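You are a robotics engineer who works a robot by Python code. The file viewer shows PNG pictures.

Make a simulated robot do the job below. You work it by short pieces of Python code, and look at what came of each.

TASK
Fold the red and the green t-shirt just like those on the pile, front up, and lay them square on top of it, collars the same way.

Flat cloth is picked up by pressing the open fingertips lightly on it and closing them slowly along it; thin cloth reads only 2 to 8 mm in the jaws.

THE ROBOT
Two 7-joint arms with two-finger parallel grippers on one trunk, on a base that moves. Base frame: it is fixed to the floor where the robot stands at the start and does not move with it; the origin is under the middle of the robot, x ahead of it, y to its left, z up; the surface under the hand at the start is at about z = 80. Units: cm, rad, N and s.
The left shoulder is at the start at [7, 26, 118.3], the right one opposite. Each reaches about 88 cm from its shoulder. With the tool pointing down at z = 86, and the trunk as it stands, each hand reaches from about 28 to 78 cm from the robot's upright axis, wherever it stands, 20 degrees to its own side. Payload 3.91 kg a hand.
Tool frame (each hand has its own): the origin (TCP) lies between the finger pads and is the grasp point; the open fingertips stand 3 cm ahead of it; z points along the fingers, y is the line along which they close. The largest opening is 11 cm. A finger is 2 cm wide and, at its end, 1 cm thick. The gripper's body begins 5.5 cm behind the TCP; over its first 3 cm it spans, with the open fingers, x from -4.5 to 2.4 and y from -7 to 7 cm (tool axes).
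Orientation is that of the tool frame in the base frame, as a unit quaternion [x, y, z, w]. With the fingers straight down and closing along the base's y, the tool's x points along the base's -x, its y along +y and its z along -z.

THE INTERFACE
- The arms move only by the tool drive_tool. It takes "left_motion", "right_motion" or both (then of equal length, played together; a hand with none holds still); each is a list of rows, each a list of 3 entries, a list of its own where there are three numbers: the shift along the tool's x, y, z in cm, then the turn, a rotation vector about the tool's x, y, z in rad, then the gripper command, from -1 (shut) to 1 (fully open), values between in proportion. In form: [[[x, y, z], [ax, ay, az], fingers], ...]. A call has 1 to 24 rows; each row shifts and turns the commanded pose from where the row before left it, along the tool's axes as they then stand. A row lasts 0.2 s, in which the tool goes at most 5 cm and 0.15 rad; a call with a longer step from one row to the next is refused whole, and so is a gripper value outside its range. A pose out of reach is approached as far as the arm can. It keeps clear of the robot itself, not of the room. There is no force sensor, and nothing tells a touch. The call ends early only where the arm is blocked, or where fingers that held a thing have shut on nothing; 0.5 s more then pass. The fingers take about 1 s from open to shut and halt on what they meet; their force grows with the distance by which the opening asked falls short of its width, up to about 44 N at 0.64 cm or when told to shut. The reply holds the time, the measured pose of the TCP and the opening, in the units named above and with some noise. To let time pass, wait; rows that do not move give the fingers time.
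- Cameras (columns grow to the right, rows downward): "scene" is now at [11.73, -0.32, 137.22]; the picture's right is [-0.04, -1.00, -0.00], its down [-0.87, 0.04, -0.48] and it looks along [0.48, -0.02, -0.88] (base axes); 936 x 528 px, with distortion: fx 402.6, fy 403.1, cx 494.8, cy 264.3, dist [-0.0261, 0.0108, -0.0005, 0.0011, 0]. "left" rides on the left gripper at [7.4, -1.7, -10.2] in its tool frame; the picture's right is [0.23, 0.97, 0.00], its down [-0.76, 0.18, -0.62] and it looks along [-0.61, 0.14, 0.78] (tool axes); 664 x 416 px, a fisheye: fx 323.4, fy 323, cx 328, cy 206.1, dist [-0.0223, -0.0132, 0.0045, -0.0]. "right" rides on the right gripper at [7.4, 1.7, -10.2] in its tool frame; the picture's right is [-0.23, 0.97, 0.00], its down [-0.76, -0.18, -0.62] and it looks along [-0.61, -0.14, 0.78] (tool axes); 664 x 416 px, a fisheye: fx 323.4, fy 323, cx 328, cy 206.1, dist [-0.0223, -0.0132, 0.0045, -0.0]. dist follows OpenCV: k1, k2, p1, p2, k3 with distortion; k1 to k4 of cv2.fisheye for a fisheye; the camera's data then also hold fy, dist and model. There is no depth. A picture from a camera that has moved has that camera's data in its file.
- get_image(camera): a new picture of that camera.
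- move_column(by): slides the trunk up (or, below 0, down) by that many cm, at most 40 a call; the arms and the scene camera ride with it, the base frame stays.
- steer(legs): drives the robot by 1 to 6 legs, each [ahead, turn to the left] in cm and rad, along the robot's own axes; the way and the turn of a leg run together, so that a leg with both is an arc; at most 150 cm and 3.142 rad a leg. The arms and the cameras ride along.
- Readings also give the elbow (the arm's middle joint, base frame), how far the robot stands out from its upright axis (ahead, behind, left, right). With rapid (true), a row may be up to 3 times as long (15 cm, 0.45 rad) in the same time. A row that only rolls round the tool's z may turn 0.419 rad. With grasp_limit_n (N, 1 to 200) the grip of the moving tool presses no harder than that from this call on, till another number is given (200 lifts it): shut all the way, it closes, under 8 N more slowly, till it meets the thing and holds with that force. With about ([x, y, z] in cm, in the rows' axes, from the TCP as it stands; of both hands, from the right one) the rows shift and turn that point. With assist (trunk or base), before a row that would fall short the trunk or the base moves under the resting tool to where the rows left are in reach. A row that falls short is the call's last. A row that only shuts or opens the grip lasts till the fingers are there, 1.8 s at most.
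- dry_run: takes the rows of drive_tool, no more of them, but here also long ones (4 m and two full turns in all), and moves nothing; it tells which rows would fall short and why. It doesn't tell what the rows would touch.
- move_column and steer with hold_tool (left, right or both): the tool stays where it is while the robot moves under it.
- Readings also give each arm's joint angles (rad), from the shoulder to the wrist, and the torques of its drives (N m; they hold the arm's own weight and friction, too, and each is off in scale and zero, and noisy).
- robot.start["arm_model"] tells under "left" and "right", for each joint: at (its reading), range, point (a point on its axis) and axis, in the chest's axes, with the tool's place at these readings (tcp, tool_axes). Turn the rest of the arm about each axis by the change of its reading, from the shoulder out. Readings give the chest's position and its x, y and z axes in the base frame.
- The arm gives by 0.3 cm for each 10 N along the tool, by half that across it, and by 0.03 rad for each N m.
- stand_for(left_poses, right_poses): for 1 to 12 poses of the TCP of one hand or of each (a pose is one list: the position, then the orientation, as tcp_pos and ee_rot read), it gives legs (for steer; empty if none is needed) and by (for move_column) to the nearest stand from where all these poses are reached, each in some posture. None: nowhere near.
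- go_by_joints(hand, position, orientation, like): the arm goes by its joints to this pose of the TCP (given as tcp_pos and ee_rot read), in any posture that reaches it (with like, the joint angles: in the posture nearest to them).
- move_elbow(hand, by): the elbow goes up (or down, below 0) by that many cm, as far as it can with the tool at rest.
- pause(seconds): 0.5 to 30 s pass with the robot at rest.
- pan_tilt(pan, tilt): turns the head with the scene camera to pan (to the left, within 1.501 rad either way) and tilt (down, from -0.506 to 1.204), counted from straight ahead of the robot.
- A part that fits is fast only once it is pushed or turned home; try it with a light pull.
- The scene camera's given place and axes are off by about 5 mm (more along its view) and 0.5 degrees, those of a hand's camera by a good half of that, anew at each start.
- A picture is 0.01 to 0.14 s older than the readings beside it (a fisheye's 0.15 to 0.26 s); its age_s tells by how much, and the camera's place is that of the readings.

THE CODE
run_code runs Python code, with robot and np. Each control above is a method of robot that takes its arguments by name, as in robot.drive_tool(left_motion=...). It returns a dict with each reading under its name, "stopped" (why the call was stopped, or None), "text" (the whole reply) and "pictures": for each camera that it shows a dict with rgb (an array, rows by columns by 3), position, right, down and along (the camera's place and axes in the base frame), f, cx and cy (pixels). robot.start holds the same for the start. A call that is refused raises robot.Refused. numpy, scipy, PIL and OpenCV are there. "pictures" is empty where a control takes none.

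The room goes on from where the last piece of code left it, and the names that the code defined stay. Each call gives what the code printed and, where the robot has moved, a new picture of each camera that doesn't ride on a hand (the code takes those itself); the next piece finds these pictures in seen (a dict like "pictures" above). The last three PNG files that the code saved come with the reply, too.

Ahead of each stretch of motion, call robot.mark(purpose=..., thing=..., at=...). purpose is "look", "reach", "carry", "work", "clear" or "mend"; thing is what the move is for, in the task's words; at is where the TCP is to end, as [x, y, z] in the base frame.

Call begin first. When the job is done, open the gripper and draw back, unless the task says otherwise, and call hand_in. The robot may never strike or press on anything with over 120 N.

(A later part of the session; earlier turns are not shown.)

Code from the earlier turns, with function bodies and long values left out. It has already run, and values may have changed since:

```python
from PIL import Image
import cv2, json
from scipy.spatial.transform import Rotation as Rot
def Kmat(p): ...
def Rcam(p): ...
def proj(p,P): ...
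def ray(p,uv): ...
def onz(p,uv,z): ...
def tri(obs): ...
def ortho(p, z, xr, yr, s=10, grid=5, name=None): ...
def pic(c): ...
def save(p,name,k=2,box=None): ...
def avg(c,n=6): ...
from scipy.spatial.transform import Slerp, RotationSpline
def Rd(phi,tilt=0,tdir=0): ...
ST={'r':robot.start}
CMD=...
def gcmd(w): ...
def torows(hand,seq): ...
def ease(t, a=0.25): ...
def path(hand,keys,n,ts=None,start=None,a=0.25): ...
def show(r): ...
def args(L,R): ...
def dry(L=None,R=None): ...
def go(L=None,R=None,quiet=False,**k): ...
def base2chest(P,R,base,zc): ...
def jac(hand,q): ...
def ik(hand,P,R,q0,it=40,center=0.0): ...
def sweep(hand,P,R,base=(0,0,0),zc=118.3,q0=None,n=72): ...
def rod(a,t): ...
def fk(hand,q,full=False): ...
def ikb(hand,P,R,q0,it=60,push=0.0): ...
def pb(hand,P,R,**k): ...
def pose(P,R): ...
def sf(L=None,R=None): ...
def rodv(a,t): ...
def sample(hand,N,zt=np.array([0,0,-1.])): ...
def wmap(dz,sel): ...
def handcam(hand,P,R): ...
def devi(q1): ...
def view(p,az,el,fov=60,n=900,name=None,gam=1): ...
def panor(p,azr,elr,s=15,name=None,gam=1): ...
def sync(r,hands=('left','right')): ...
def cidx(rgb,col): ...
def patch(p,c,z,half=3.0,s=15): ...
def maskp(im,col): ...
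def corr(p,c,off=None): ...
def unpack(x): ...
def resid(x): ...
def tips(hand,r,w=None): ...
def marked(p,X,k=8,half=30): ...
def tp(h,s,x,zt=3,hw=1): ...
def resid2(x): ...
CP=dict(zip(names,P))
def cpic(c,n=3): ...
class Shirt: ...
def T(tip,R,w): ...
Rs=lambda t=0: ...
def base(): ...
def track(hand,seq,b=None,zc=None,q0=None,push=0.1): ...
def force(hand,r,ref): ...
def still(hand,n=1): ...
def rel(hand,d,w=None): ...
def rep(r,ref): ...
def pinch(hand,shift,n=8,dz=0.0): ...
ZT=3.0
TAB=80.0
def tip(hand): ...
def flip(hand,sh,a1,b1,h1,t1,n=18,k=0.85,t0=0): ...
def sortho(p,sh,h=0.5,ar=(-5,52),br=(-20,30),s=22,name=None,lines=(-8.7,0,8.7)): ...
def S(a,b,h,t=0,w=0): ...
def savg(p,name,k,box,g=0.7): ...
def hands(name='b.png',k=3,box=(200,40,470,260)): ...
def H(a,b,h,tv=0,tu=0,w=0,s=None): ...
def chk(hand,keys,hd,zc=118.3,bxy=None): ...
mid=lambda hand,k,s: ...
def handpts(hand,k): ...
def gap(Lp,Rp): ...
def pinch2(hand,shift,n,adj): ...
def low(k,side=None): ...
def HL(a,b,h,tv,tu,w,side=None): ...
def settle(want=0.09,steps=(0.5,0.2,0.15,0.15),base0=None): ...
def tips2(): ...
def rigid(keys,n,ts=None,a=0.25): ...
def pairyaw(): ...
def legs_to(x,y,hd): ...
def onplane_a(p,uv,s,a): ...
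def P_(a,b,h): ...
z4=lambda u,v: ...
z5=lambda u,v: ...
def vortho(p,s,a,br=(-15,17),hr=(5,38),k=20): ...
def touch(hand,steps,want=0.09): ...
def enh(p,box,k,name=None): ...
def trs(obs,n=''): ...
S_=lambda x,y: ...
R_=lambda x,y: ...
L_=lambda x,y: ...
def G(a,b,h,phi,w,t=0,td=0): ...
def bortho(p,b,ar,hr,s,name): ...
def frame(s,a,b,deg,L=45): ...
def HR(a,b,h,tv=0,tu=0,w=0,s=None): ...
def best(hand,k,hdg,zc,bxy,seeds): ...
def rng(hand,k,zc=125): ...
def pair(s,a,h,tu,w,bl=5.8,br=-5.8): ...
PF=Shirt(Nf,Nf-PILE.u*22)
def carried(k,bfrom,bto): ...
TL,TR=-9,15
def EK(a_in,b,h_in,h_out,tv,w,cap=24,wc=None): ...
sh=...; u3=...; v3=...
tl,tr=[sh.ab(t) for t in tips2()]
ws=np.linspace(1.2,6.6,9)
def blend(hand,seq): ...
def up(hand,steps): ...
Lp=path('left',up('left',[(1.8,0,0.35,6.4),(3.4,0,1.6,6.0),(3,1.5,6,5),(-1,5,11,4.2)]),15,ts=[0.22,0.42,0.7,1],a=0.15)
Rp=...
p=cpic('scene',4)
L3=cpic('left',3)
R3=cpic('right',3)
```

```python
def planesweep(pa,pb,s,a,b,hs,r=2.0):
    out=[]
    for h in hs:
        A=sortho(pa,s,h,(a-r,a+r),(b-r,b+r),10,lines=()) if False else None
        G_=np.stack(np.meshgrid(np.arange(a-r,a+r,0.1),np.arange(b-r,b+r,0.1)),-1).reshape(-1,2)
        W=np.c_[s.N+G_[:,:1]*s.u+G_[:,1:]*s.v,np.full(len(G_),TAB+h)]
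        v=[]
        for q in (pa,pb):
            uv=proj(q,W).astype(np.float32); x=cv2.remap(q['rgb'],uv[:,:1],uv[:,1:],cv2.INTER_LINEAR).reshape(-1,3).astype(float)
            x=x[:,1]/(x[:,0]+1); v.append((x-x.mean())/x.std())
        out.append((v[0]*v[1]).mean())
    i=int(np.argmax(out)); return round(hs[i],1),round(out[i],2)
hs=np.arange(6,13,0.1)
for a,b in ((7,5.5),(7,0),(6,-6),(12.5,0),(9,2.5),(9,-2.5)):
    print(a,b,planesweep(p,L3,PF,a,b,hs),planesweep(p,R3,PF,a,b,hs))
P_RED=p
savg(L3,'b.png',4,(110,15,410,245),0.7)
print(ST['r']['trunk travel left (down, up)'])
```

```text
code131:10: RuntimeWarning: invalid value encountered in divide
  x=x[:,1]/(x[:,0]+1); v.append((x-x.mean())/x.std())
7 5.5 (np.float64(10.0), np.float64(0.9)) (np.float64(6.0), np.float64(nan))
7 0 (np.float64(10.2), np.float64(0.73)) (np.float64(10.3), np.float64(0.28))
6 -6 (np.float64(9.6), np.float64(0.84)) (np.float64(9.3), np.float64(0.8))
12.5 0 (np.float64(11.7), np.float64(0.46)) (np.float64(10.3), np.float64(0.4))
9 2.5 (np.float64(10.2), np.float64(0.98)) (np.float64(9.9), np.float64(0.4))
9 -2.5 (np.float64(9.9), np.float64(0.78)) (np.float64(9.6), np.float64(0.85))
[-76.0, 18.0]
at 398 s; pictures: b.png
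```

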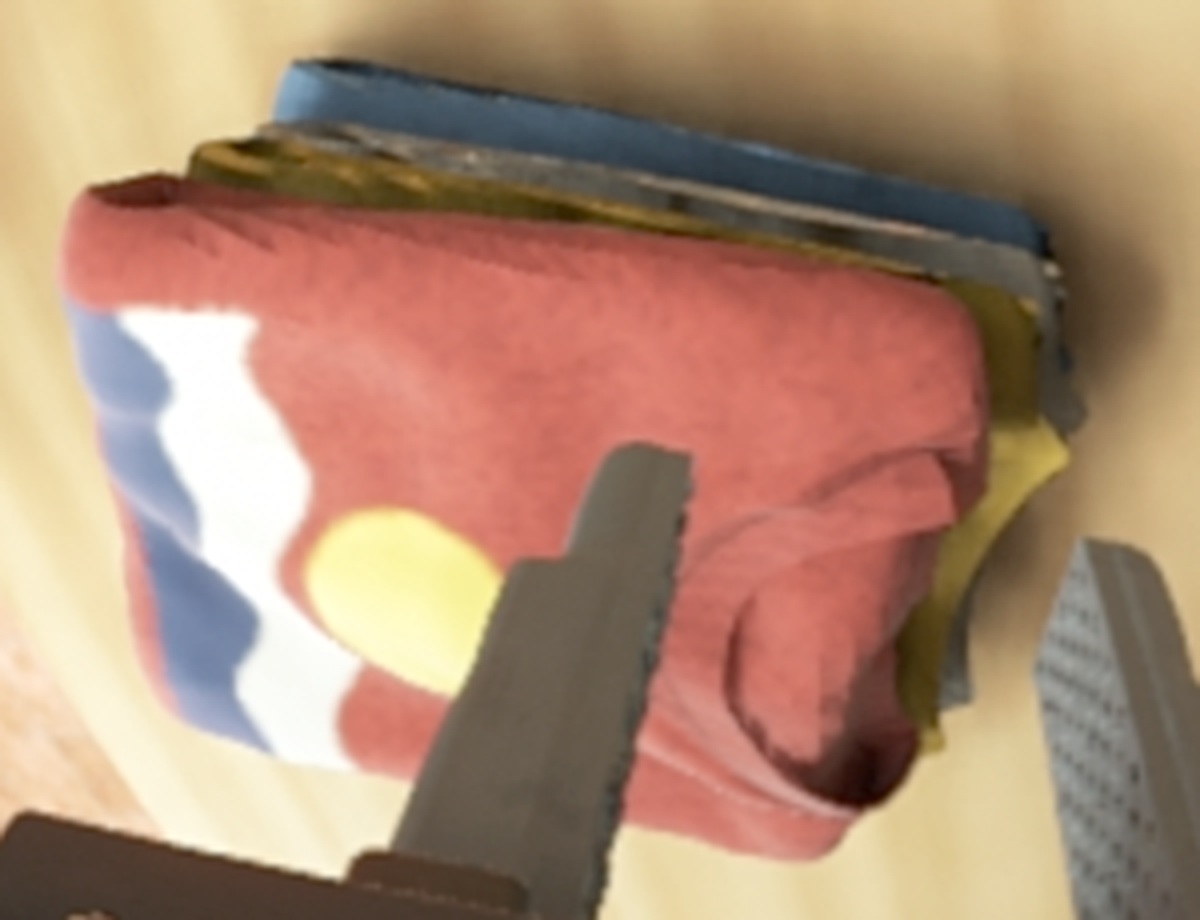

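```python
GR=Shirt((CP['gNf'][:2]+CP['gNn'][:2])/2,(CP['gHf'][:2]+CP['gHn'][:2])/2); print(vars(GR)); sh=GR
for k in ('gNf','gNn','gHf','gHn','gAn','gCn'): print(k,np.round(sh.ab(CP[k]),1),end='; ')
print()
SL2=[[1.57,0.24,-2.18,1.35,-0.99,0.2,-1.9],[1.48,0.03,-2.14,2.29,-1.18,-0.44,-0.84]]; SR2=[[1.5,0.34,-2.06,1.49,-1.2,0.24,1.04],[1.44,0.53,-1.96,2.08,-1.2,-0.3,1.4]]
for zc in (118,125):
  for bx in ((4.3,24),(4.3,28),(4.0,32)):
    for hdg in (0,-7,-14):
        print(zc,bx,hdg,'far',best('left',S(11.4,22.7,0.1),hdg,zc,bx,SL2),best('right',S(43.2,14.2,0.1),hdg,zc,bx,SR2),'near',best('left',S(11.4,-22.7,0.1),hdg,zc,bx,SL2),best('right',S(43.2,-14.2,0.1),hdg,zc,bx,SR2),'mid',best('left',S(11.4,-3,1.5,15),hdg,zc,bx,SL2),best('left',S(11.4,3,1.5,-15),hdg,zc,bx,SL2))
```

```text
{'N': array([50.59770079, 44.18764493]), 'L': np.float64(44.668792277585794), 'u': array([ 0.06719552, -0.99773983]), 'v': array([0.99773983, 0.06719552]), 'au': np.float64(-86.14707719853146), 'av': np.float64(3.8529228014685373)}
gNf [0.1 5.3]; gNn [-0.1 -5.3]; gHf [44.8 16.6]; gHn [ 44.6 -16.6]; gAn [ 18.8 -16.8]; gCn [ 20.1 -20.3]; 
118 (4.3, 24) 0 far 6.4/0.00j3 0.0/0.38j5 near 0.0/0.05j4 0.0/0.14j4 mid 0.0/0.38j5 0.0/0.41j5
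118 (4.3, 24) -7 far 0.0/0.33j3 0.0/0.36j5 near 1.7/0.00j4 0.0/0.25j4 mid 0.0/0.29j4 0.0/0.42j5
118 (4.3, 24) -14 far 0.0/0.37j5 0.0/0.10j3 near 6.0/0.00j4 0.0/0.36j4 mid 0.0/0.17j4 0.0/0.41j5
118 (4.3, 28) 0 far 12.3/0.00j3 0.0/0.38j5 near 0.0/0.15j2 0.0/0.14j4 mid 0.0/0.35j2 0.0/0.40j2
118 (4.3, 28) -7 far 0.0/0.21j3 0.0/0.36j5 near 0.0/0.06j4 0.0/0.24j4 mid 0.0/0.36j5 0.0/0.43j5
118 (4.3, 28) -14 far 0.0/0.36j5 0.0/0.14j3 near 1.1/0.00j4 0.0/0.36j4 mid 0.0/0.25j4 0.0/0.43j5
118 (4.0, 32) 0 far 19.7/0.00j3 0.0/0.37j5 near 0.0/0.09j2 0.0/0.16j4 mid 0.0/0.26j2 0.0/0.29j2
118 (4.0, 32) -7 far 2.6/0.00j3 0.0/0.35j5 near 0.0/0.14j2 0.0/0.27j4 mid 0.0/0.35j2 0.0/0.43j5
118 (4.0, 32) -14 far 0.0/0.35j5 0.0/0.08j3 near 0.0/0.09j4 0.0/0.38j4 mid 0.0/0.35j5 0.0/0.44j5
125 (4.3, 24) 0 far 15.8/0.00j3 0.0/0.41j5 near 0.0/0.22j4 0.0/0.29j4 mid 0.0/0.36j5 0.0/0.40j5
125 (4.3, 24) -7 far 0.0/0.16j3 0.0/0.36j2 near 0.0/0.13j4 0.0/0.39j4 mid 0.0/0.34j5 0.0/0.42j5
125 (4.3, 24) -14 far 0.0/0.40j5 7.3/0.00j3 near 0.0/0.06j4 0.0/0.41j5 mid 0.0/0.31j5 0.0/0.43j5
125 (4.3, 28) 0 far 21.7/0.00j3 0.0/0.41j5 near 0.0/0.18j2 0.0/0.29j4 mid 0.0/0.35j5 0.0/0.37j2
125 (4.3, 28) -7 far 2.3/0.00j3 0.0/0.39j5 near 0.0/0.22j2 0.0/0.39j4 mid 0.0/0.34j5 0.0/0.42j5
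125 (4.3, 28) -14 far 0.0/0.39j5 5.7/0.00j3 near 0.0/0.15j4 0.0/0.41j5 mid 0.0/0.32j5 0.0/0.43j5
125 (4.0, 32) 0 far 22.6/0.00j3 0.0/0.41j5 near 0.0/0.12j2 0.0/0.32j4 mid 0.0/0.27j2 0.0/0.26j2
125 (4.0, 32) -7 far 12.5/0.00j3 0.0/0.38j3 near 0.0/0.17j2 0.0/0.40j5 mid 0.0/0.34j5 0.0/0.42j5
125 (4.0, 32) -14 far 0.0/0.27j3 7.6/0.00j3 near 0.0/0.21j2 0.0/0.41j5 mid 0.0/0.33j5 0.0/0.44j5
at 398 s; pictures: none, as the robot has not moved
```

```python
def relpose(x,y,h,phi,w):
    bx_,by_,hh=base(); c,s=np.cos(hh),np.sin(hh)
    return T([bx_+c*x-s*y,by_+s*x+c*y,TAB+h],Rd(np.degrees(hh)+phi),w)
Lp=path('left',[relpose(53,14,22,-2,4.0)],16); Rp=path('right',[relpose(52,-16,22,-2,3.5)],16)
print(gap(Lp,Rp)); d=dry(Lp,Rp)
robot.mark(purpose='reach',thing='green t-shirt',at=list(map(float,S(11.4,22.6,0.2)[0])))
if 'every row' in d['text']:
    r=go(Lp,Rp)
    x0,y0,h0=base(); az=np.arctan2(28-y0,4.6-x0)-np.pi
    r=robot.steer(legs=[[0,float(az-h0)],[-88,0]]); sync(r); show(r)
```

```text
12.3
left_motion max step 0.53 0.14
right_motion max step 0.75 0.139
every row is in reach
left [62.46, -73.41, 104.99] err [-0.04 -0.05 -0.01] [0.    0.002 0.001] w 4.07 q [2.089, 0.229, -2.217, 1.759, -0.977, 0.405, -0.117] tau [27.2, 1.65, 8.85, -0.85, -0.12, 0.16, -0.02] elb [58.0, -51.7, 141.9]
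right [49.82, -100.63, 104.95] err [-0.02 -0.05 -0.05] [ 0.004 -0.001 -0.003] w 3.63 q [1.963, 0.358, -1.977, 1.796, -1.23, 0.3, -0.119] tau [21.18, -0.07, 6.12, -0.9, -0.03, 0.13, 0.23] elb [31.8, -115.3, 137.8]
t 401.8 stopped None base [8.1, -65.9, -0.402] chest [8.26, -65.49, 124.97] out [63.0, 28.0, 39.0, 44.0]
left [20.54, -30.1, 104.95] err [0. 0. 0.] [0. 0. 0.] w 4.07 q [2.087, 0.227, -2.215, 1.756, -0.979, 0.408, -0.119] tau [26.86, 1.67, 9.24, -2.09, -0.07, 0.3, -0.09] elb [38.2, -16.7, 141.9]
right [-9.47, -30.45, 104.92] err [0. 0. 0.] [0. 0. 0.] w 3.63 q [1.963, 0.356, -1.977, 1.796, -1.232, 0.298, -0.12] tau [21.13, 0.3, 6.42, -1.5, 0.0, 0.25, 0.16] elb [-30.4, -20.4, 137.8]
t 409.4 stopped None base [3.99, 22.28, -1.525] chest [4.31, 22.19, 124.97] out [63.0, 28.0, 39.0, 44.0]
at 409 s; pictures: scene
```

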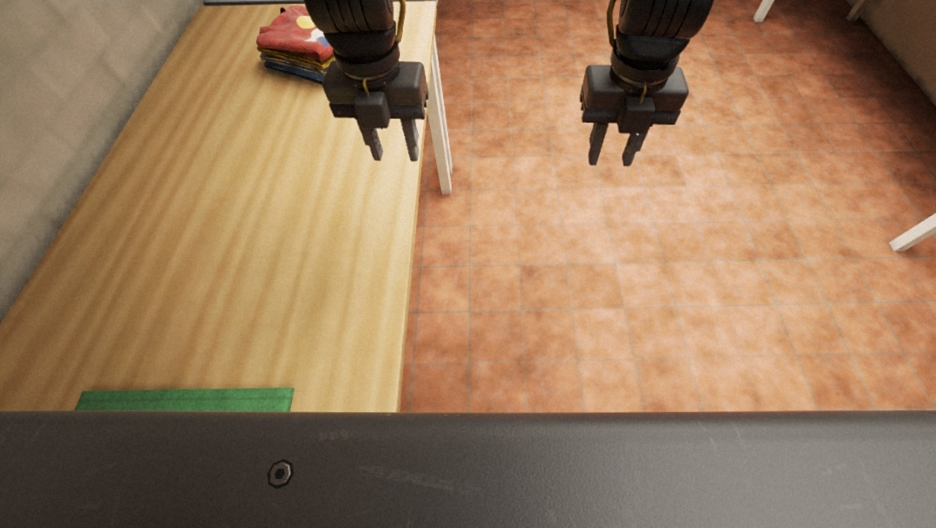

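```python
p=cpic('scene',2); L3=cpic('left',3); R3=cpic('right',3)
print('right leg foot',onz(p,(447,193),0.0), 'table right front corner',onz(p,(436,3),TAB))
Image.fromarray((255*(np.hstack([L3['rgb'],R3['rgb']])/255.)**0.7).astype(np.uint8)).resize((1992,624),Image.BICUBIC).save('b.png')
```

```text
right leg foot [[  32.49834784 -106.81929686    0.        ]] table right front corner [[  27.86469232 -112.1853695    80.        ]]
at 409 s; pictures: b.png
```

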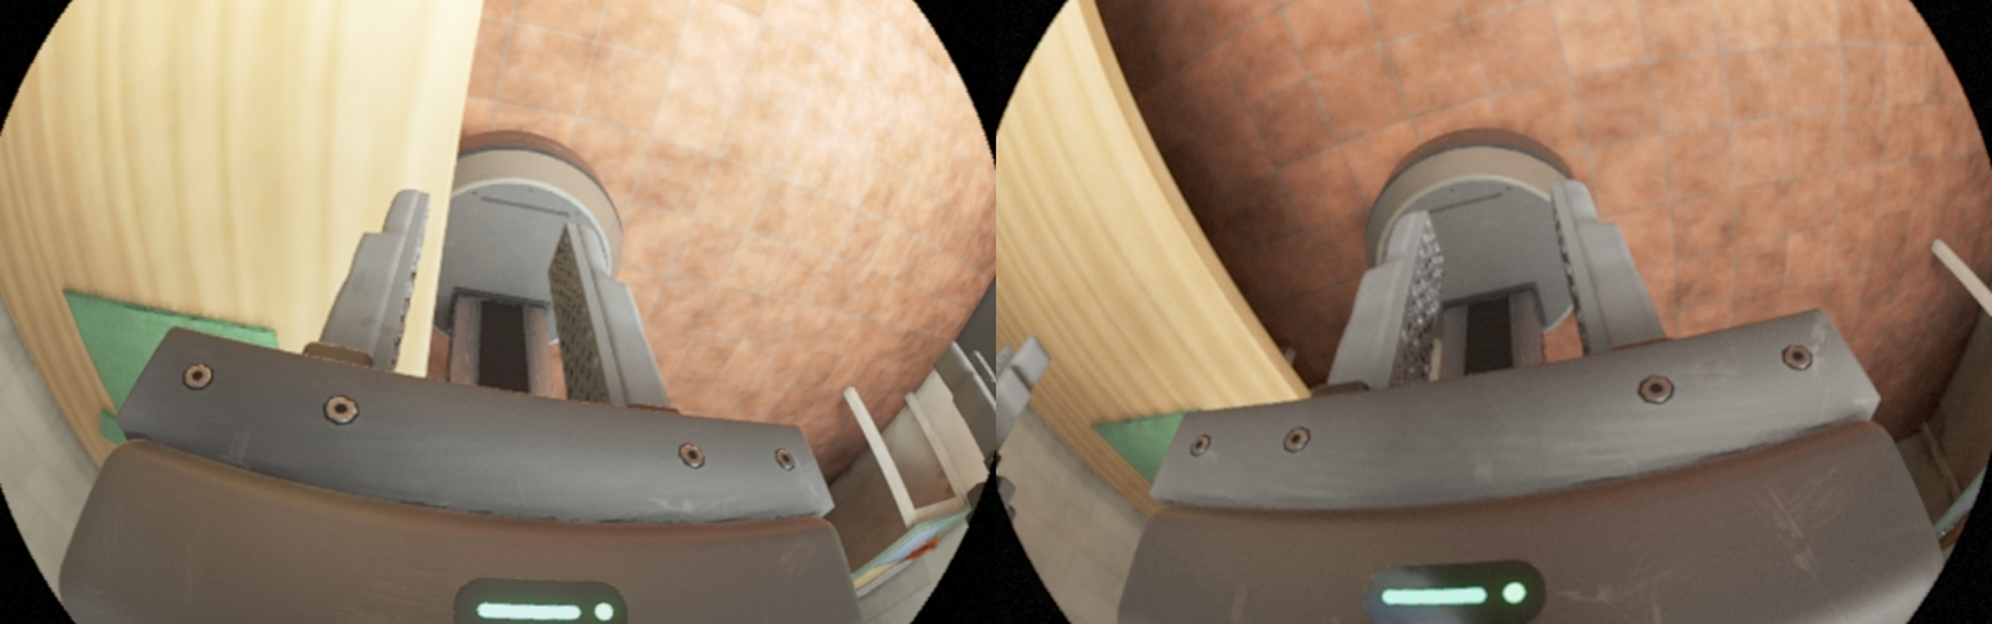

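```python
bx=base()[:2]
for zc in (119,122,125):
    for hdg in (-2,-5,-8):
        print(zc,hdg,'far',best('left',S(11.4,22.7,0.1),hdg,zc,bx,SL2),best('right',S(43.2,14.2,0.1),hdg,zc,bx,SR2),'near',best('left',S(11.4,-22.7,0.1),hdg,zc,bx,SL2),best('left',S(11.4,-20,6,0),hdg,zc,bx,SL2),best('right',S(43.2,-14.2,0.1),hdg,zc,bx,SR2))
```

```text
119 -2 far 0.0/0.04j3 0.0/0.38j5 near 0.0/0.01j4 1.7/0.00j4 0.0/0.19j4
119 -5 far 0.0/0.28j3 0.0/0.37j5 near 1.5/0.00j4 3.8/0.00j4 0.0/0.24j4
119 -8 far 0.0/0.35j5 0.0/0.35j2 near 3.3/0.00j4 6.0/0.00j4 0.0/0.29j4
122 -2 far 2.7/0.00j3 0.0/0.39j5 near 0.0/0.08j4 0.0/0.01j4 0.0/0.25j4
122 -5 far 0.0/0.20j3 0.0/0.37j5 near 0.0/0.04j4 1.5/0.00j4 0.0/0.30j4
122 -8 far 0.0/0.37j3 0.0/0.32j2 near 0.0/0.00j4 3.5/0.00j4 0.0/0.35j4
125 -2 far 7.8/0.00j3 0.0/0.40j5 near 0.0/0.15j4 0.0/0.07j4 0.0/0.32j4
125 -5 far 0.0/0.06j3 0.0/0.38j5 near 0.0/0.12j4 0.0/0.03j4 0.0/0.37j4
125 -8 far 0.0/0.32j3 0.0/0.27j2 near 0.0/0.08j4 0.6/0.00j4 0.0/0.40j5
at 409 s; pictures: none, as the robot has not moved
```

```python
r=robot.steer(legs=[[0,float(np.radians(-6.5)-base()[2])]]); sync(r); show(r); hd=np.degrees(base()[2]); bxy=base()[:2]
sh=GR; u3=np.r_[sh.u,0]; v3=np.r_[sh.v,0]
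p=cpic('scene',4); sortho(p,sh,0.3,(-5,50),(-29,29),17,'a.png')
Lp=path('left',[S(11.5,16,10,4,4.0),S(11.5,22.3,2.3,0,4.0)],20); Rp=path('right',[S(43,9,10,4,3.5),S(43.1,14,2.3,0,3.5)],20)
print(chk('left',Lp[::2],hd,125,bxy)); print(chk('right',Rp[::2],hd,125,bxy)); print(gap(Lp,Rp)); d=dry(Lp,Rp)
```

```text
left [52.41, -3.86, 104.99] err [0. 0. 0.] [0. 0. 0.] w 4.07 q [2.087, 0.229, -2.213, 1.758, -0.981, 0.407, -0.119] tau [26.84, 1.73, 9.38, -1.59, -0.17, 0.12, -0.1] elb [55.8, 18.0, 141.8]
right [31.16, -25.05, 104.98] err [0. 0. 0.] [0. 0. 0.] w 3.63 q [1.963, 0.356, -1.976, 1.794, -1.232, 0.298, -0.122] tau [21.18, 0.59, 6.15, -1.23, 0.03, 0.16, 0.21] elb [9.2, -32.5, 137.8]
t 416.0 stopped stopped in leg 1: the robot was blocked (the scanner: something stands in the base's way); the commanded pose is now the measured one base [4.33, 22.18, -0.757] chest [4.32, 22.31, 124.97] out [63.0, 28.0, 39.0, 44.0]
0.0/0.41j5 0.0/0.41j5 0.0/0.37j5 0.0/0.21j4 0.0/0.17j4 0.0/0.15j5 0.0/0.15j5 0.0/0.22j5 0.0/0.33j5 0.0/0.38j5
0.0/0.41j5 0.0/0.43j5 0.0/0.45j5 0.0/0.27j2 0.0/0.08j2 7.4/0.00j2 22.3/0.00j2 24.5/0.00j2 30.8/0.00j2 31.7/0.00j3
13.8
left_motion max step 4.59 0.059
right_motion max step 4.22 0.058
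right hand would fall short: row 11, 12, 13, 14, 15, 16, 17, 18, 19 (row 11: joint 2 at its end (1 is at the shoulder); short by 3.0 cm and 0.052 rad; no clear posture reaches the last pose from here; with assist the robot looks for a place from which the rows are in reach)
at 416 s; pictures: scene, a.png
```

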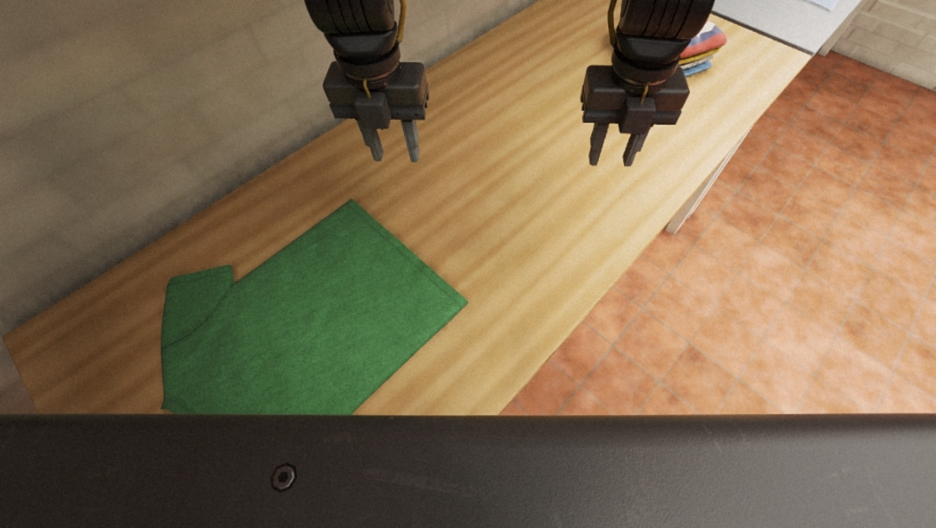

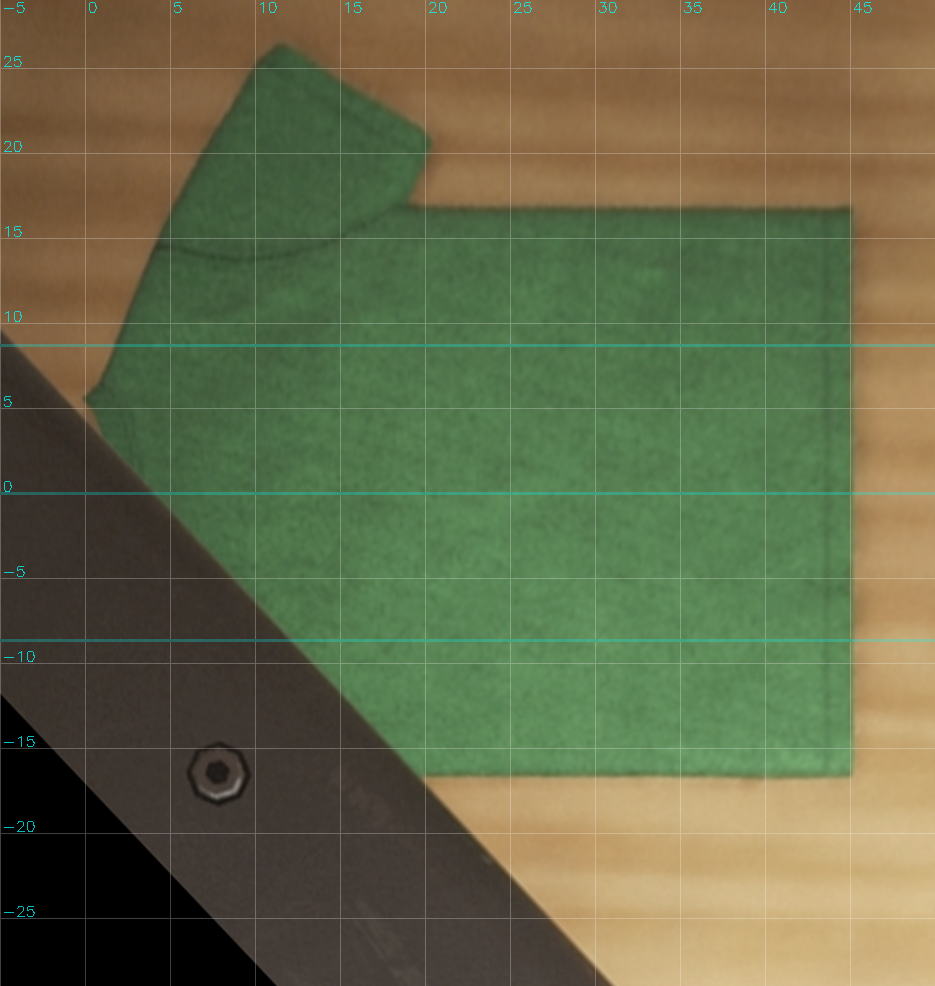

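```python
print(r['text'][:400])
La,Ra=L3,R3
print('far-left table corner',onz(p,(4,334),TAB),'left edge',onz(p,(36,412),TAB),'near edge',onz(p,(500,413),TAB))
L3=cpic('left',4); R3=cpic('right',4)
def top(p,z,xr,yr,s):
    X,Y=np.meshgrid(np.arange(xr[1],xr[0],-1/s),np.arange(yr[1],yr[0],-1/s),indexing='ij')
    uv=proj(p,np.c_[X.ravel(),Y.ravel(),np.full(X.size,z)]).astype(np.float32)
    im=cv2.remap(p['rgb'],uv[:,0].reshape(X.shape),uv[:,1].reshape(X.shape),cv2.INTER_CUBIC); im=(255*(im/255.)**0.6).astype(np.uint8)
    for x in range(int(xr[0]//10*10),xr[1],10): c=int((xr[1]-x)*s); cv2.line(im,(0,c),(12,c),(0,255,255)); cv2.putText(im,str(x),(14,c+4),0,.4,(0,255,255))
    for y in range(int(yr[0]//10*10),yr[1],10): c=int((yr[1]-y)*s); cv2.line(im,(c,0),(c,12),(0,255,255)); cv2.putText(im,str(y),(c-8,24),0,.4,(0,255,255))
    cv2.circle(im,(int((yr[1]-22.25)*s),int((xr[1]-4.3)*s)),28*s,(0,255,0))
    return im
Image.fromarray(np.hstack([top(Ra,2,(-35,50),(-20,75),6),top(R3,2,(-35,50),(-20,75),6),top(La,2,(-35,50),(-20,75),6)])).save('a.png')
Image.fromarray((255*(np.hstack([L3['rgb'],R3['rgb']])/255.)**0.6).astype(np.uint8)).resize((1992,624),Image.BICUBIC).save('b.png')
```

```text
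time: 416.0
left_tcp_pos: [52.41, -3.86, 104.99]
left_ee_rot: [0.923, -0.384, -0.001, -0.001]
left_gripper_width: 4.07
left_joint angles: [2.087, 0.229, -2.213, 1.758, -0.981, 0.407, -0.119]
left_joint torques: [26.84, 1.73, 9.38, -1.59, -0.17, 0.12, -0.1]
left_elbow: [55.8, 18.0, 141.8]
right_tcp_pos: [31.16, -25.05, 104.98]
right_ee_rot: [0.923, -0.385, 0.001, 0.0]
right_gripper_width: 3.63
righ
far-left table corner [[86.81220083 59.76206978 80.        ]] left edge [[69.00336947 59.17804281 80.        ]] near edge [[19.97881535  6.682445   80.        ]]
at 416 s; pictures: a.png, b.png
```

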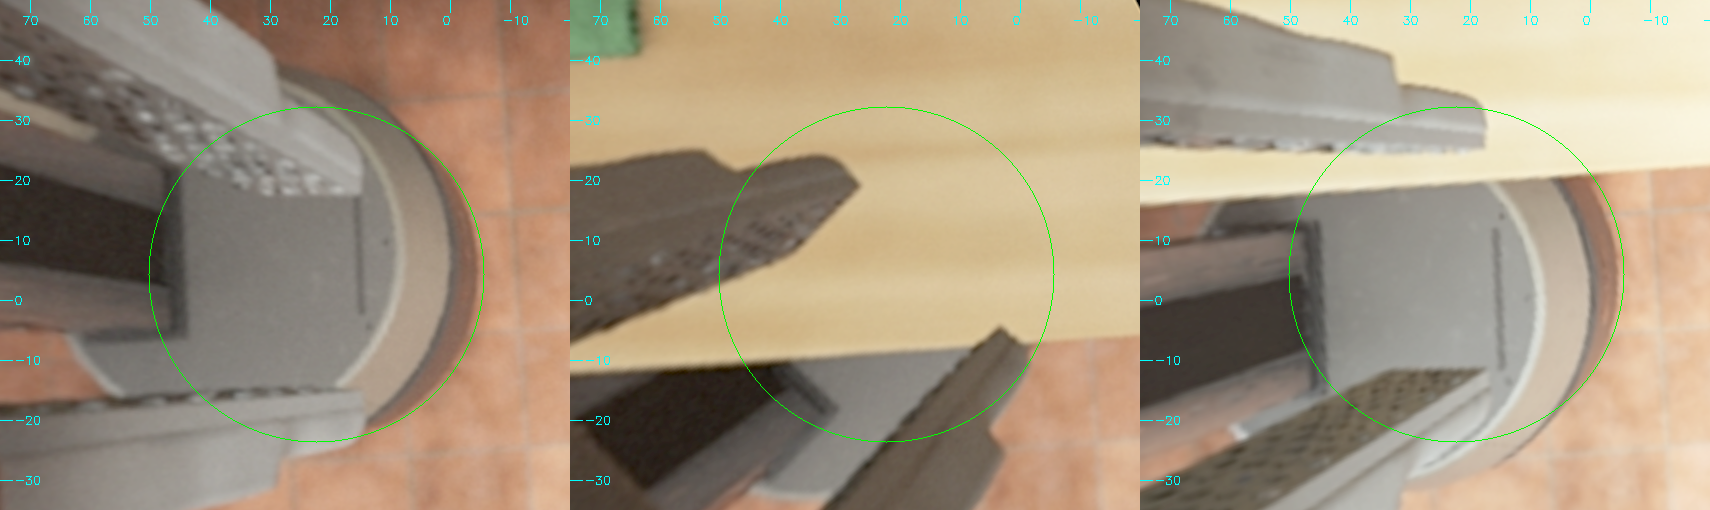

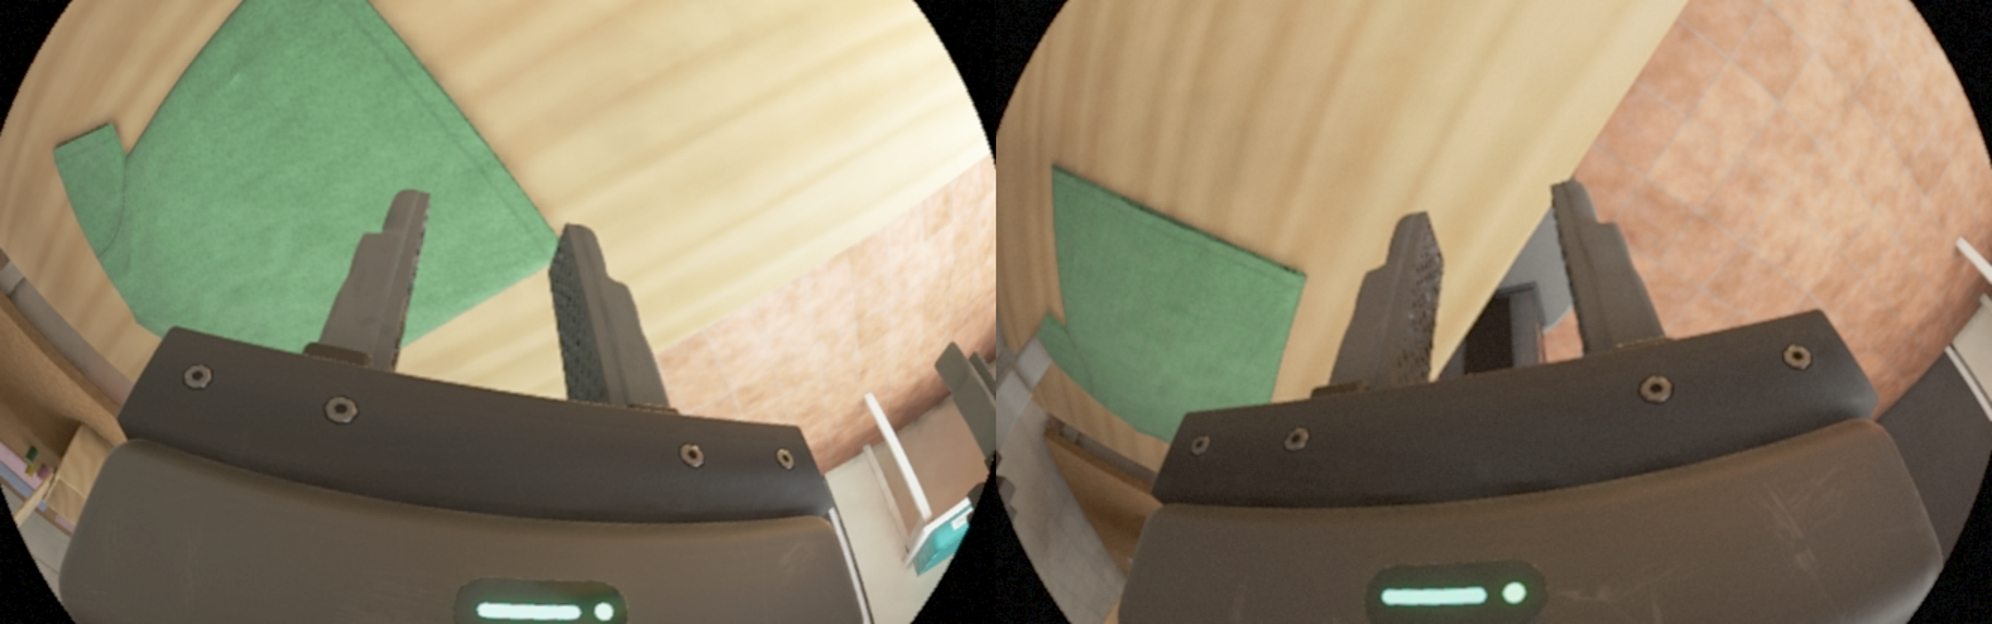

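```python
for bx in ((4.5,18),(5.5,18)):
  for zc in (125,130):
    for hdg in (10,5,0,-4):
        print(bx,zc,hdg,'far',best('left',S(11.4,22.7,0.1),hdg,zc,bx,SL2),best('right',S(43.2,14.2,0.1),hdg,zc,bx,SR2),'near',best('left',S(11.4,-22.7,0.1),hdg,zc,bx,SL2),best('left',S(11.4,-19,6,-5),hdg,zc,bx,SL2),best('right',S(43.2,-14.2,0.1),hdg,zc,bx,SR2),'end',best('left',S(11.4,3,1.5,-15),hdg,zc,bx,SL2))
```

```text
(4.5, 18) 125 10 far 24.0/0.00j3 0.0/0.43j5 near 0.0/0.22j4 0.0/0.24j4 0.0/0.18j4 end 0.0/0.33j2
(4.5, 18) 125 5 far 20.8/0.00j3 0.0/0.42j5 near 0.0/0.16j4 0.0/0.16j4 0.0/0.25j4 end 0.0/0.38j5
(4.5, 18) 125 0 far 7.5/0.00j3 0.0/0.40j5 near 0.0/0.10j4 0.0/0.09j4 0.0/0.32j4 end 0.0/0.40j5
(4.5, 18) 125 -4 far 0.0/0.16j3 0.0/0.36j2 near 0.0/0.05j4 0.0/0.03j4 0.0/0.38j4 end 0.0/0.41j5
(4.5, 18) 130 10 far 23.9/0.00j3 0.0/0.46j5 near 0.0/0.32j5 0.0/0.34j4 0.0/0.32j4 end 0.0/0.29j2
(4.5, 18) 130 5 far 22.3/0.00j3 0.0/0.44j5 near 0.0/0.30j4 0.0/0.27j4 0.0/0.38j4 end 0.0/0.38j5
(4.5, 18) 130 0 far 17.7/0.00j3 0.0/0.42j5 near 0.0/0.25j4 0.0/0.20j4 0.0/0.40j5 end 0.0/0.40j5
(4.5, 18) 130 -4 far 5.8/0.00j3 0.0/0.26j2 near 0.0/0.21j4 0.0/0.15j4 0.0/0.40j5 end 0.0/0.41j5
(5.5, 18) 125 10 far 21.1/0.00j3 0.0/0.43j5 near 0.0/0.19j4 0.0/0.21j4 0.0/0.15j4 end 0.0/0.35j2
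(5.5, 18) 125 5 far 15.7/0.00j3 0.0/0.42j5 near 0.0/0.13j4 0.0/0.13j4 0.0/0.22j4 end 0.0/0.39j5
(5.5, 18) 125 0 far 0.9/0.00j3 0.0/0.41j5 near 0.0/0.08j4 0.0/0.06j4 0.0/0.29j4 end 0.0/0.40j5
(5.5, 18) 125 -4 far 0.0/0.32j3 0.0/0.39j5 near 0.0/0.03j4 0.0/0.01j4 0.0/0.35j4 end 0.0/0.41j5
(5.5, 18) 130 10 far 23.3/0.00j3 0.0/0.46j5 near 0.0/0.31j5 0.0/0.31j4 0.0/0.30j4 end 0.0/0.32j2
(5.5, 18) 130 5 far 20.5/0.00j3 0.0/0.44j5 near 0.0/0.28j4 0.0/0.25j4 0.0/0.36j4 end 0.0/0.39j5
(5.5, 18) 130 0 far 12.0/0.00j3 0.0/0.42j5 near 0.0/0.23j4 0.0/0.18j4 0.0/0.39j5 end 0.0/0.41j5
(5.5, 18) 130 -4 far 0.0/0.04j3 0.0/0.32j2 near 0.0/0.19j4 0.0/0.13j4 0.0/0.40j5 end 0.0/0.42j5
at 416 s; pictures: none, as the robot has not moved
```

```python
robot.mark(purpose='mend',thing='green t-shirt',at=list(map(float,S(11.4,22.6,0.2)[0])))
r=robot.steer(legs=[[0,float(np.radians(-78)-base()[2])],[4.6,0],[0,float(np.radians(74))]]); sync(r); show(r); hd=np.degrees(base()[2]); bxy=base()[:2]
Lp=path('left',[S(11.5,16,10,4,4.0),S(11.5,22.3,2.3,0,4.0)],20); Rp=path('right',[S(43,9,10,4,3.5),S(43.1,14,2.3,0,3.5)],20)
print(chk('left',Lp[::2],hd,125,bxy)); print(chk('right',Rp[::2],hd,125,bxy)); print(gap(Lp,Rp)); d=dry(Lp,Rp)
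```

```text
left [59.18, 27.18, 104.99] err [0. 0. 0.] [0. 0. 0.] w 4.07 q [2.086, 0.229, -2.211, 1.758, -0.983, 0.407, -0.119] tau [26.14, 1.13, 8.8, -2.32, -0.17, 0.13, -0.05] elb [48.2, 46.4, 141.8]
right [55.76, -2.63, 104.97] err [0. 0. 0.] [0. 0. 0.] w 3.63 q [1.962, 0.356, -1.976, 1.792, -1.234, 0.298, -0.122] tau [20.96, 0.76, 6.43, -0.98, 0.14, 0.13, 0.23] elb [43.2, -22.1, 137.8]
t 421.9 stopped None base [5.21, 17.99, -0.084] chest [5.23, 17.68, 124.97] out [63.0, 28.0, 39.0, 44.0]
0.0/0.41j5 0.0/0.41j5 0.0/0.40j5 0.0/0.39j5 0.0/0.39j5 0.0/0.40j5 0.0/0.40j5 0.0/0.40j5 0.0/0.39j5 0.0/0.38j5
0.0/0.41j5 0.0/0.42j5 0.0/0.42j5 0.0/0.43j5 0.0/0.43j5 0.0/0.42j5 0.0/0.42j5 0.0/0.40j5 0.0/0.39j5 0.0/0.38j5
15.3
left_motion max step 1.8 0.152
right_motion max step 1.62 0.152
every row is in reach
at 422 s; pictures: scene
```

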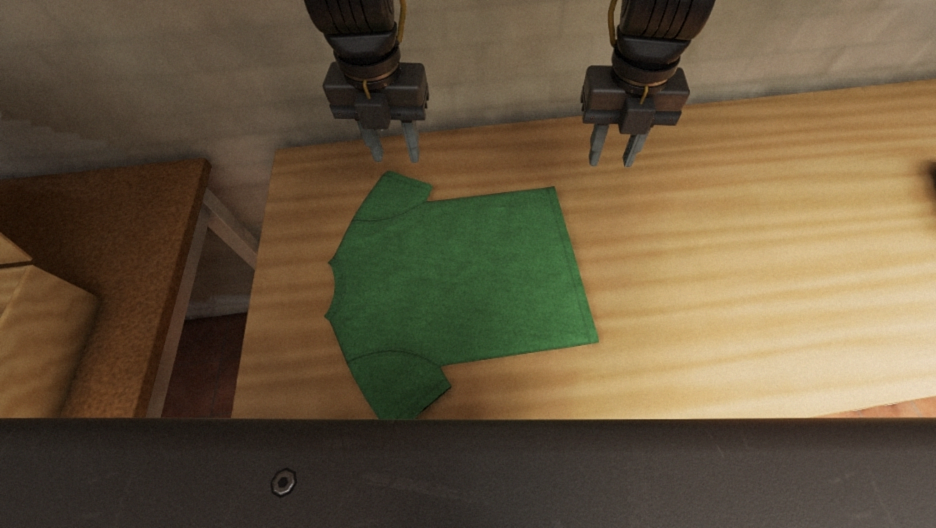

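```python
Lp=path('left',[S(11.5,17,10,4,4.0),S(11.5,22.6,2.3,0,3.8)],20,ts=[0.6,1],a=0.18); Rp=path('right',[S(43.5,9.5,10,4,3.5),S(43.2,14.3,2.3,0,3.5)],20,ts=[0.6,1],a=0.18)
d=dry(Lp,Rp)
robot.mark(purpose='reach',thing='green t-shirt',at=list(map(float,Lp[-1][0])))
r=go(Lp,Rp)
L3=cpic('left',3);R3=cpic('right',3)
a=sortho(L3,sh,0.3,(4,20),(15,31),36,lines=()); b=sortho(R3,sh,0.3,(35,51),(6,22),36,lines=())
Image.fromarray(np.hstack([a,b])).save('a.png')
```

```text
left_motion max step 1.78 0.141
right_motion max step 1.51 0.141
every row is in reach
left [73.91, 34.21, 85.29] err [-0.01 -0.02 -0.01] [ 0.001 -0.001 -0.002] w 3.77 q [1.501, 0.103, -2.234, 0.698, -1.045, 0.442, -2.253] tau [33.65, 0.75, 6.09, -1.37, 0.01, 0.16, -0.1] elb [52.0, 41.4, 120.5]
right [67.76, 2.07, 85.36] err [-0.01  0.02  0.06] [-0.001 -0.004  0.002] w 3.63 q [1.482, -0.028, -2.065, 0.792, -1.145, 0.267, 0.747] tau [24.66, 0.31, 3.63, -0.75, 0.04, 0.12, 0.28] elb [47.7, -8.1, 120.2]
t 426.6 stopped None base [5.21, 17.99, -0.084] chest [5.23, 17.77, 125.01] out [73.0, 28.0, 36.0, 32.0]
at 427 s; pictures: scene, a.png
```

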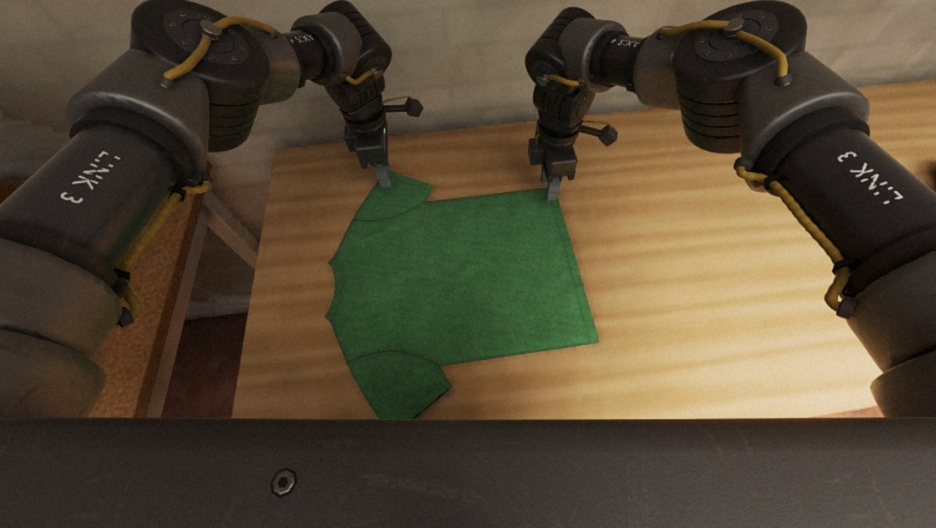

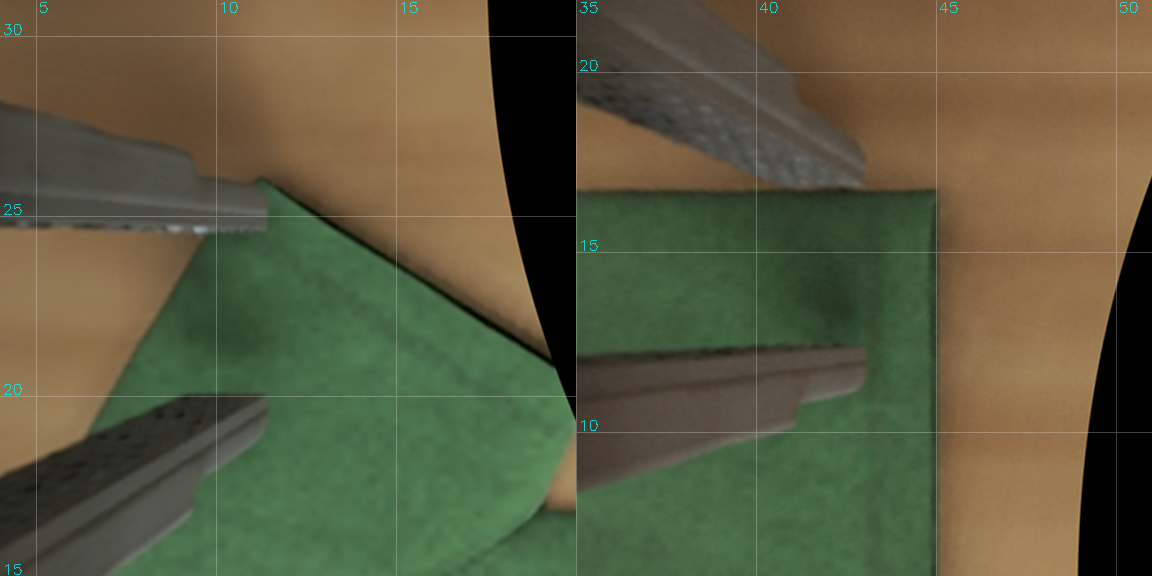

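```python
Lp=path('left',[S(11.3,22.85,0.14,0,3.8)],5); Rp=path('right',[S(43.6,14.1,0.14,0,3.6)],5)
robot.mark(purpose='reach',thing='green t-shirt',at=list(map(float,Lp[-1][0])))
r=go(Lp,Rp,quiet=True); dz={h:r[h+'_tcp_pos'][2]-CMD[h][0][2] for h in ('left','right')}; print(dz)
adj={h:float(np.clip(dz[h]-0.15,-0.15,0.15)) for h in dz}
r=go(pinch2('left',-1.7*v3,8,adj['left']),pinch2('right',-1.6*v3,8,adj['right']))
L3=cpic('left',2);R3=cpic('right',2); hands()
```

```text
{'left': np.float64(0.12999999999999545), 'right': np.float64(0.12000000000000455)}
left [72.42, 34.32, 83.29] err [-0.04 -0.01  0.17] [-0.001  0.001 -0.001] w 0.3 q [1.477, 0.143, -2.197, 0.782, -1.025, 0.368, -2.22] tau [29.06, -0.41, 6.06, -0.99, -0.23, 0.38, -0.17] elb [52.0, 42.8, 119.7]
right [65.94, 1.54, 83.27] err [-0.06  0.01  0.16] [-0.007 -0.002  0.005] w 0.41 q [1.452, 0.024, -2.033, 0.899, -1.129, 0.18, 0.789] tau [22.99, 0.45, 3.46, -0.39, -0.06, 0.15, 0.21] elb [47.5, -10.1, 119.1]
t 431.6 stopped None base [5.21, 17.99, -0.084] chest [5.18, 17.75, 125.01] out [72.0, 28.0, 37.0, 33.0]
at 432 s; pictures: scene, b.png
```

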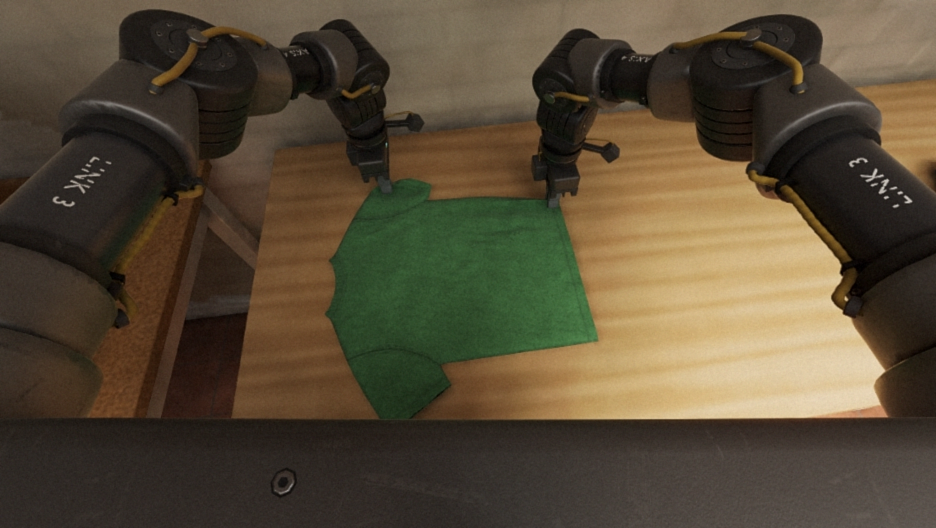

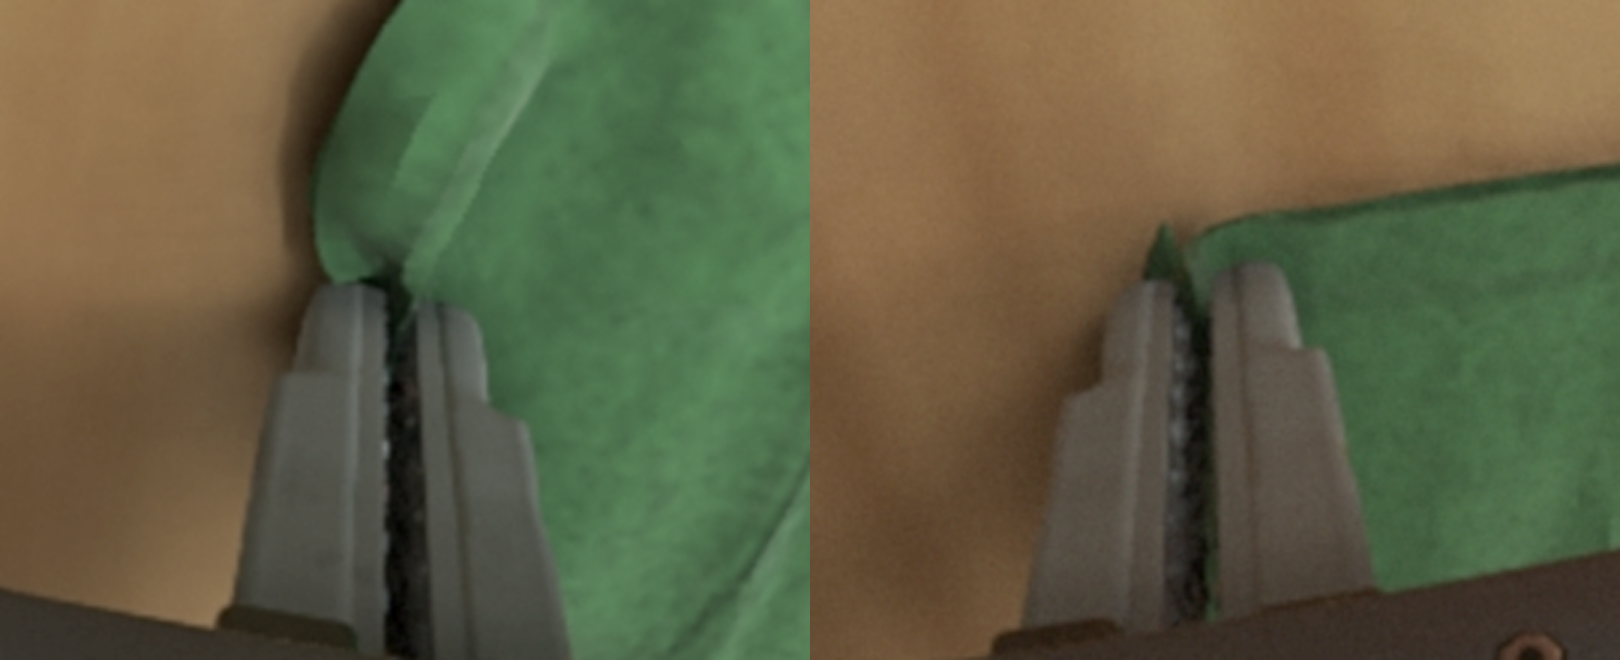

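```python
Lp=flip('left',sh,11.3,-2.8,1.8,18,n=18,k=0.85); Rp=flip('right',sh,43.6,5.2,1.5,18,n=18,k=0.9)
d=dry(Lp,Rp)
robot.mark(purpose='work',thing='green t-shirt',at=list(map(float,Lp[-1][0])))
r=go(Lp,Rp)
p=cpic('scene',4); sortho(p,sh,0.7,(-5,50),(-27,16),20,'a.png')
L3=cpic('left',3);R3=cpic('right',3)
Image.fromarray(np.hstack([L3['rgb'],R3['rgb']])).resize((1992,624),Image.BICUBIC).save('b.png')
```

```text
left_motion max step 2.68 0.022
right_motion max step 0.87 0.022
every row is in reach
left [47.64, 32.71, 84.64] err [ 0.    0.05 -0.01] [-0.004  0.     0.001] w 0.3 q [1.51, 0.335, -2.135, 2.21, -1.26, -0.672, -1.114] tau [23.0, 0.11, 8.34, 2.86, -0.47, -0.02, -0.01] elb [51.5, 50.0, 120.4]
right [57.73, 1.01, 84.43] err [-0.06  0.04  0.08] [-0.004  0.003  0.001] w 0.41 q [1.463, 0.316, -1.941, 1.719, -1.075, -0.456, 1.206] tau [21.24, 0.52, 6.61, 1.39, 0.29, -0.09, 0.16] elb [45.6, -20.8, 119.2]
t 435.5 stopped None base [5.21, 17.99, -0.084] chest [5.23, 17.77, 124.33] out [58.0, 28.0, 44.0, 42.0]
at 436 s; pictures: scene, a.png, b.png
```

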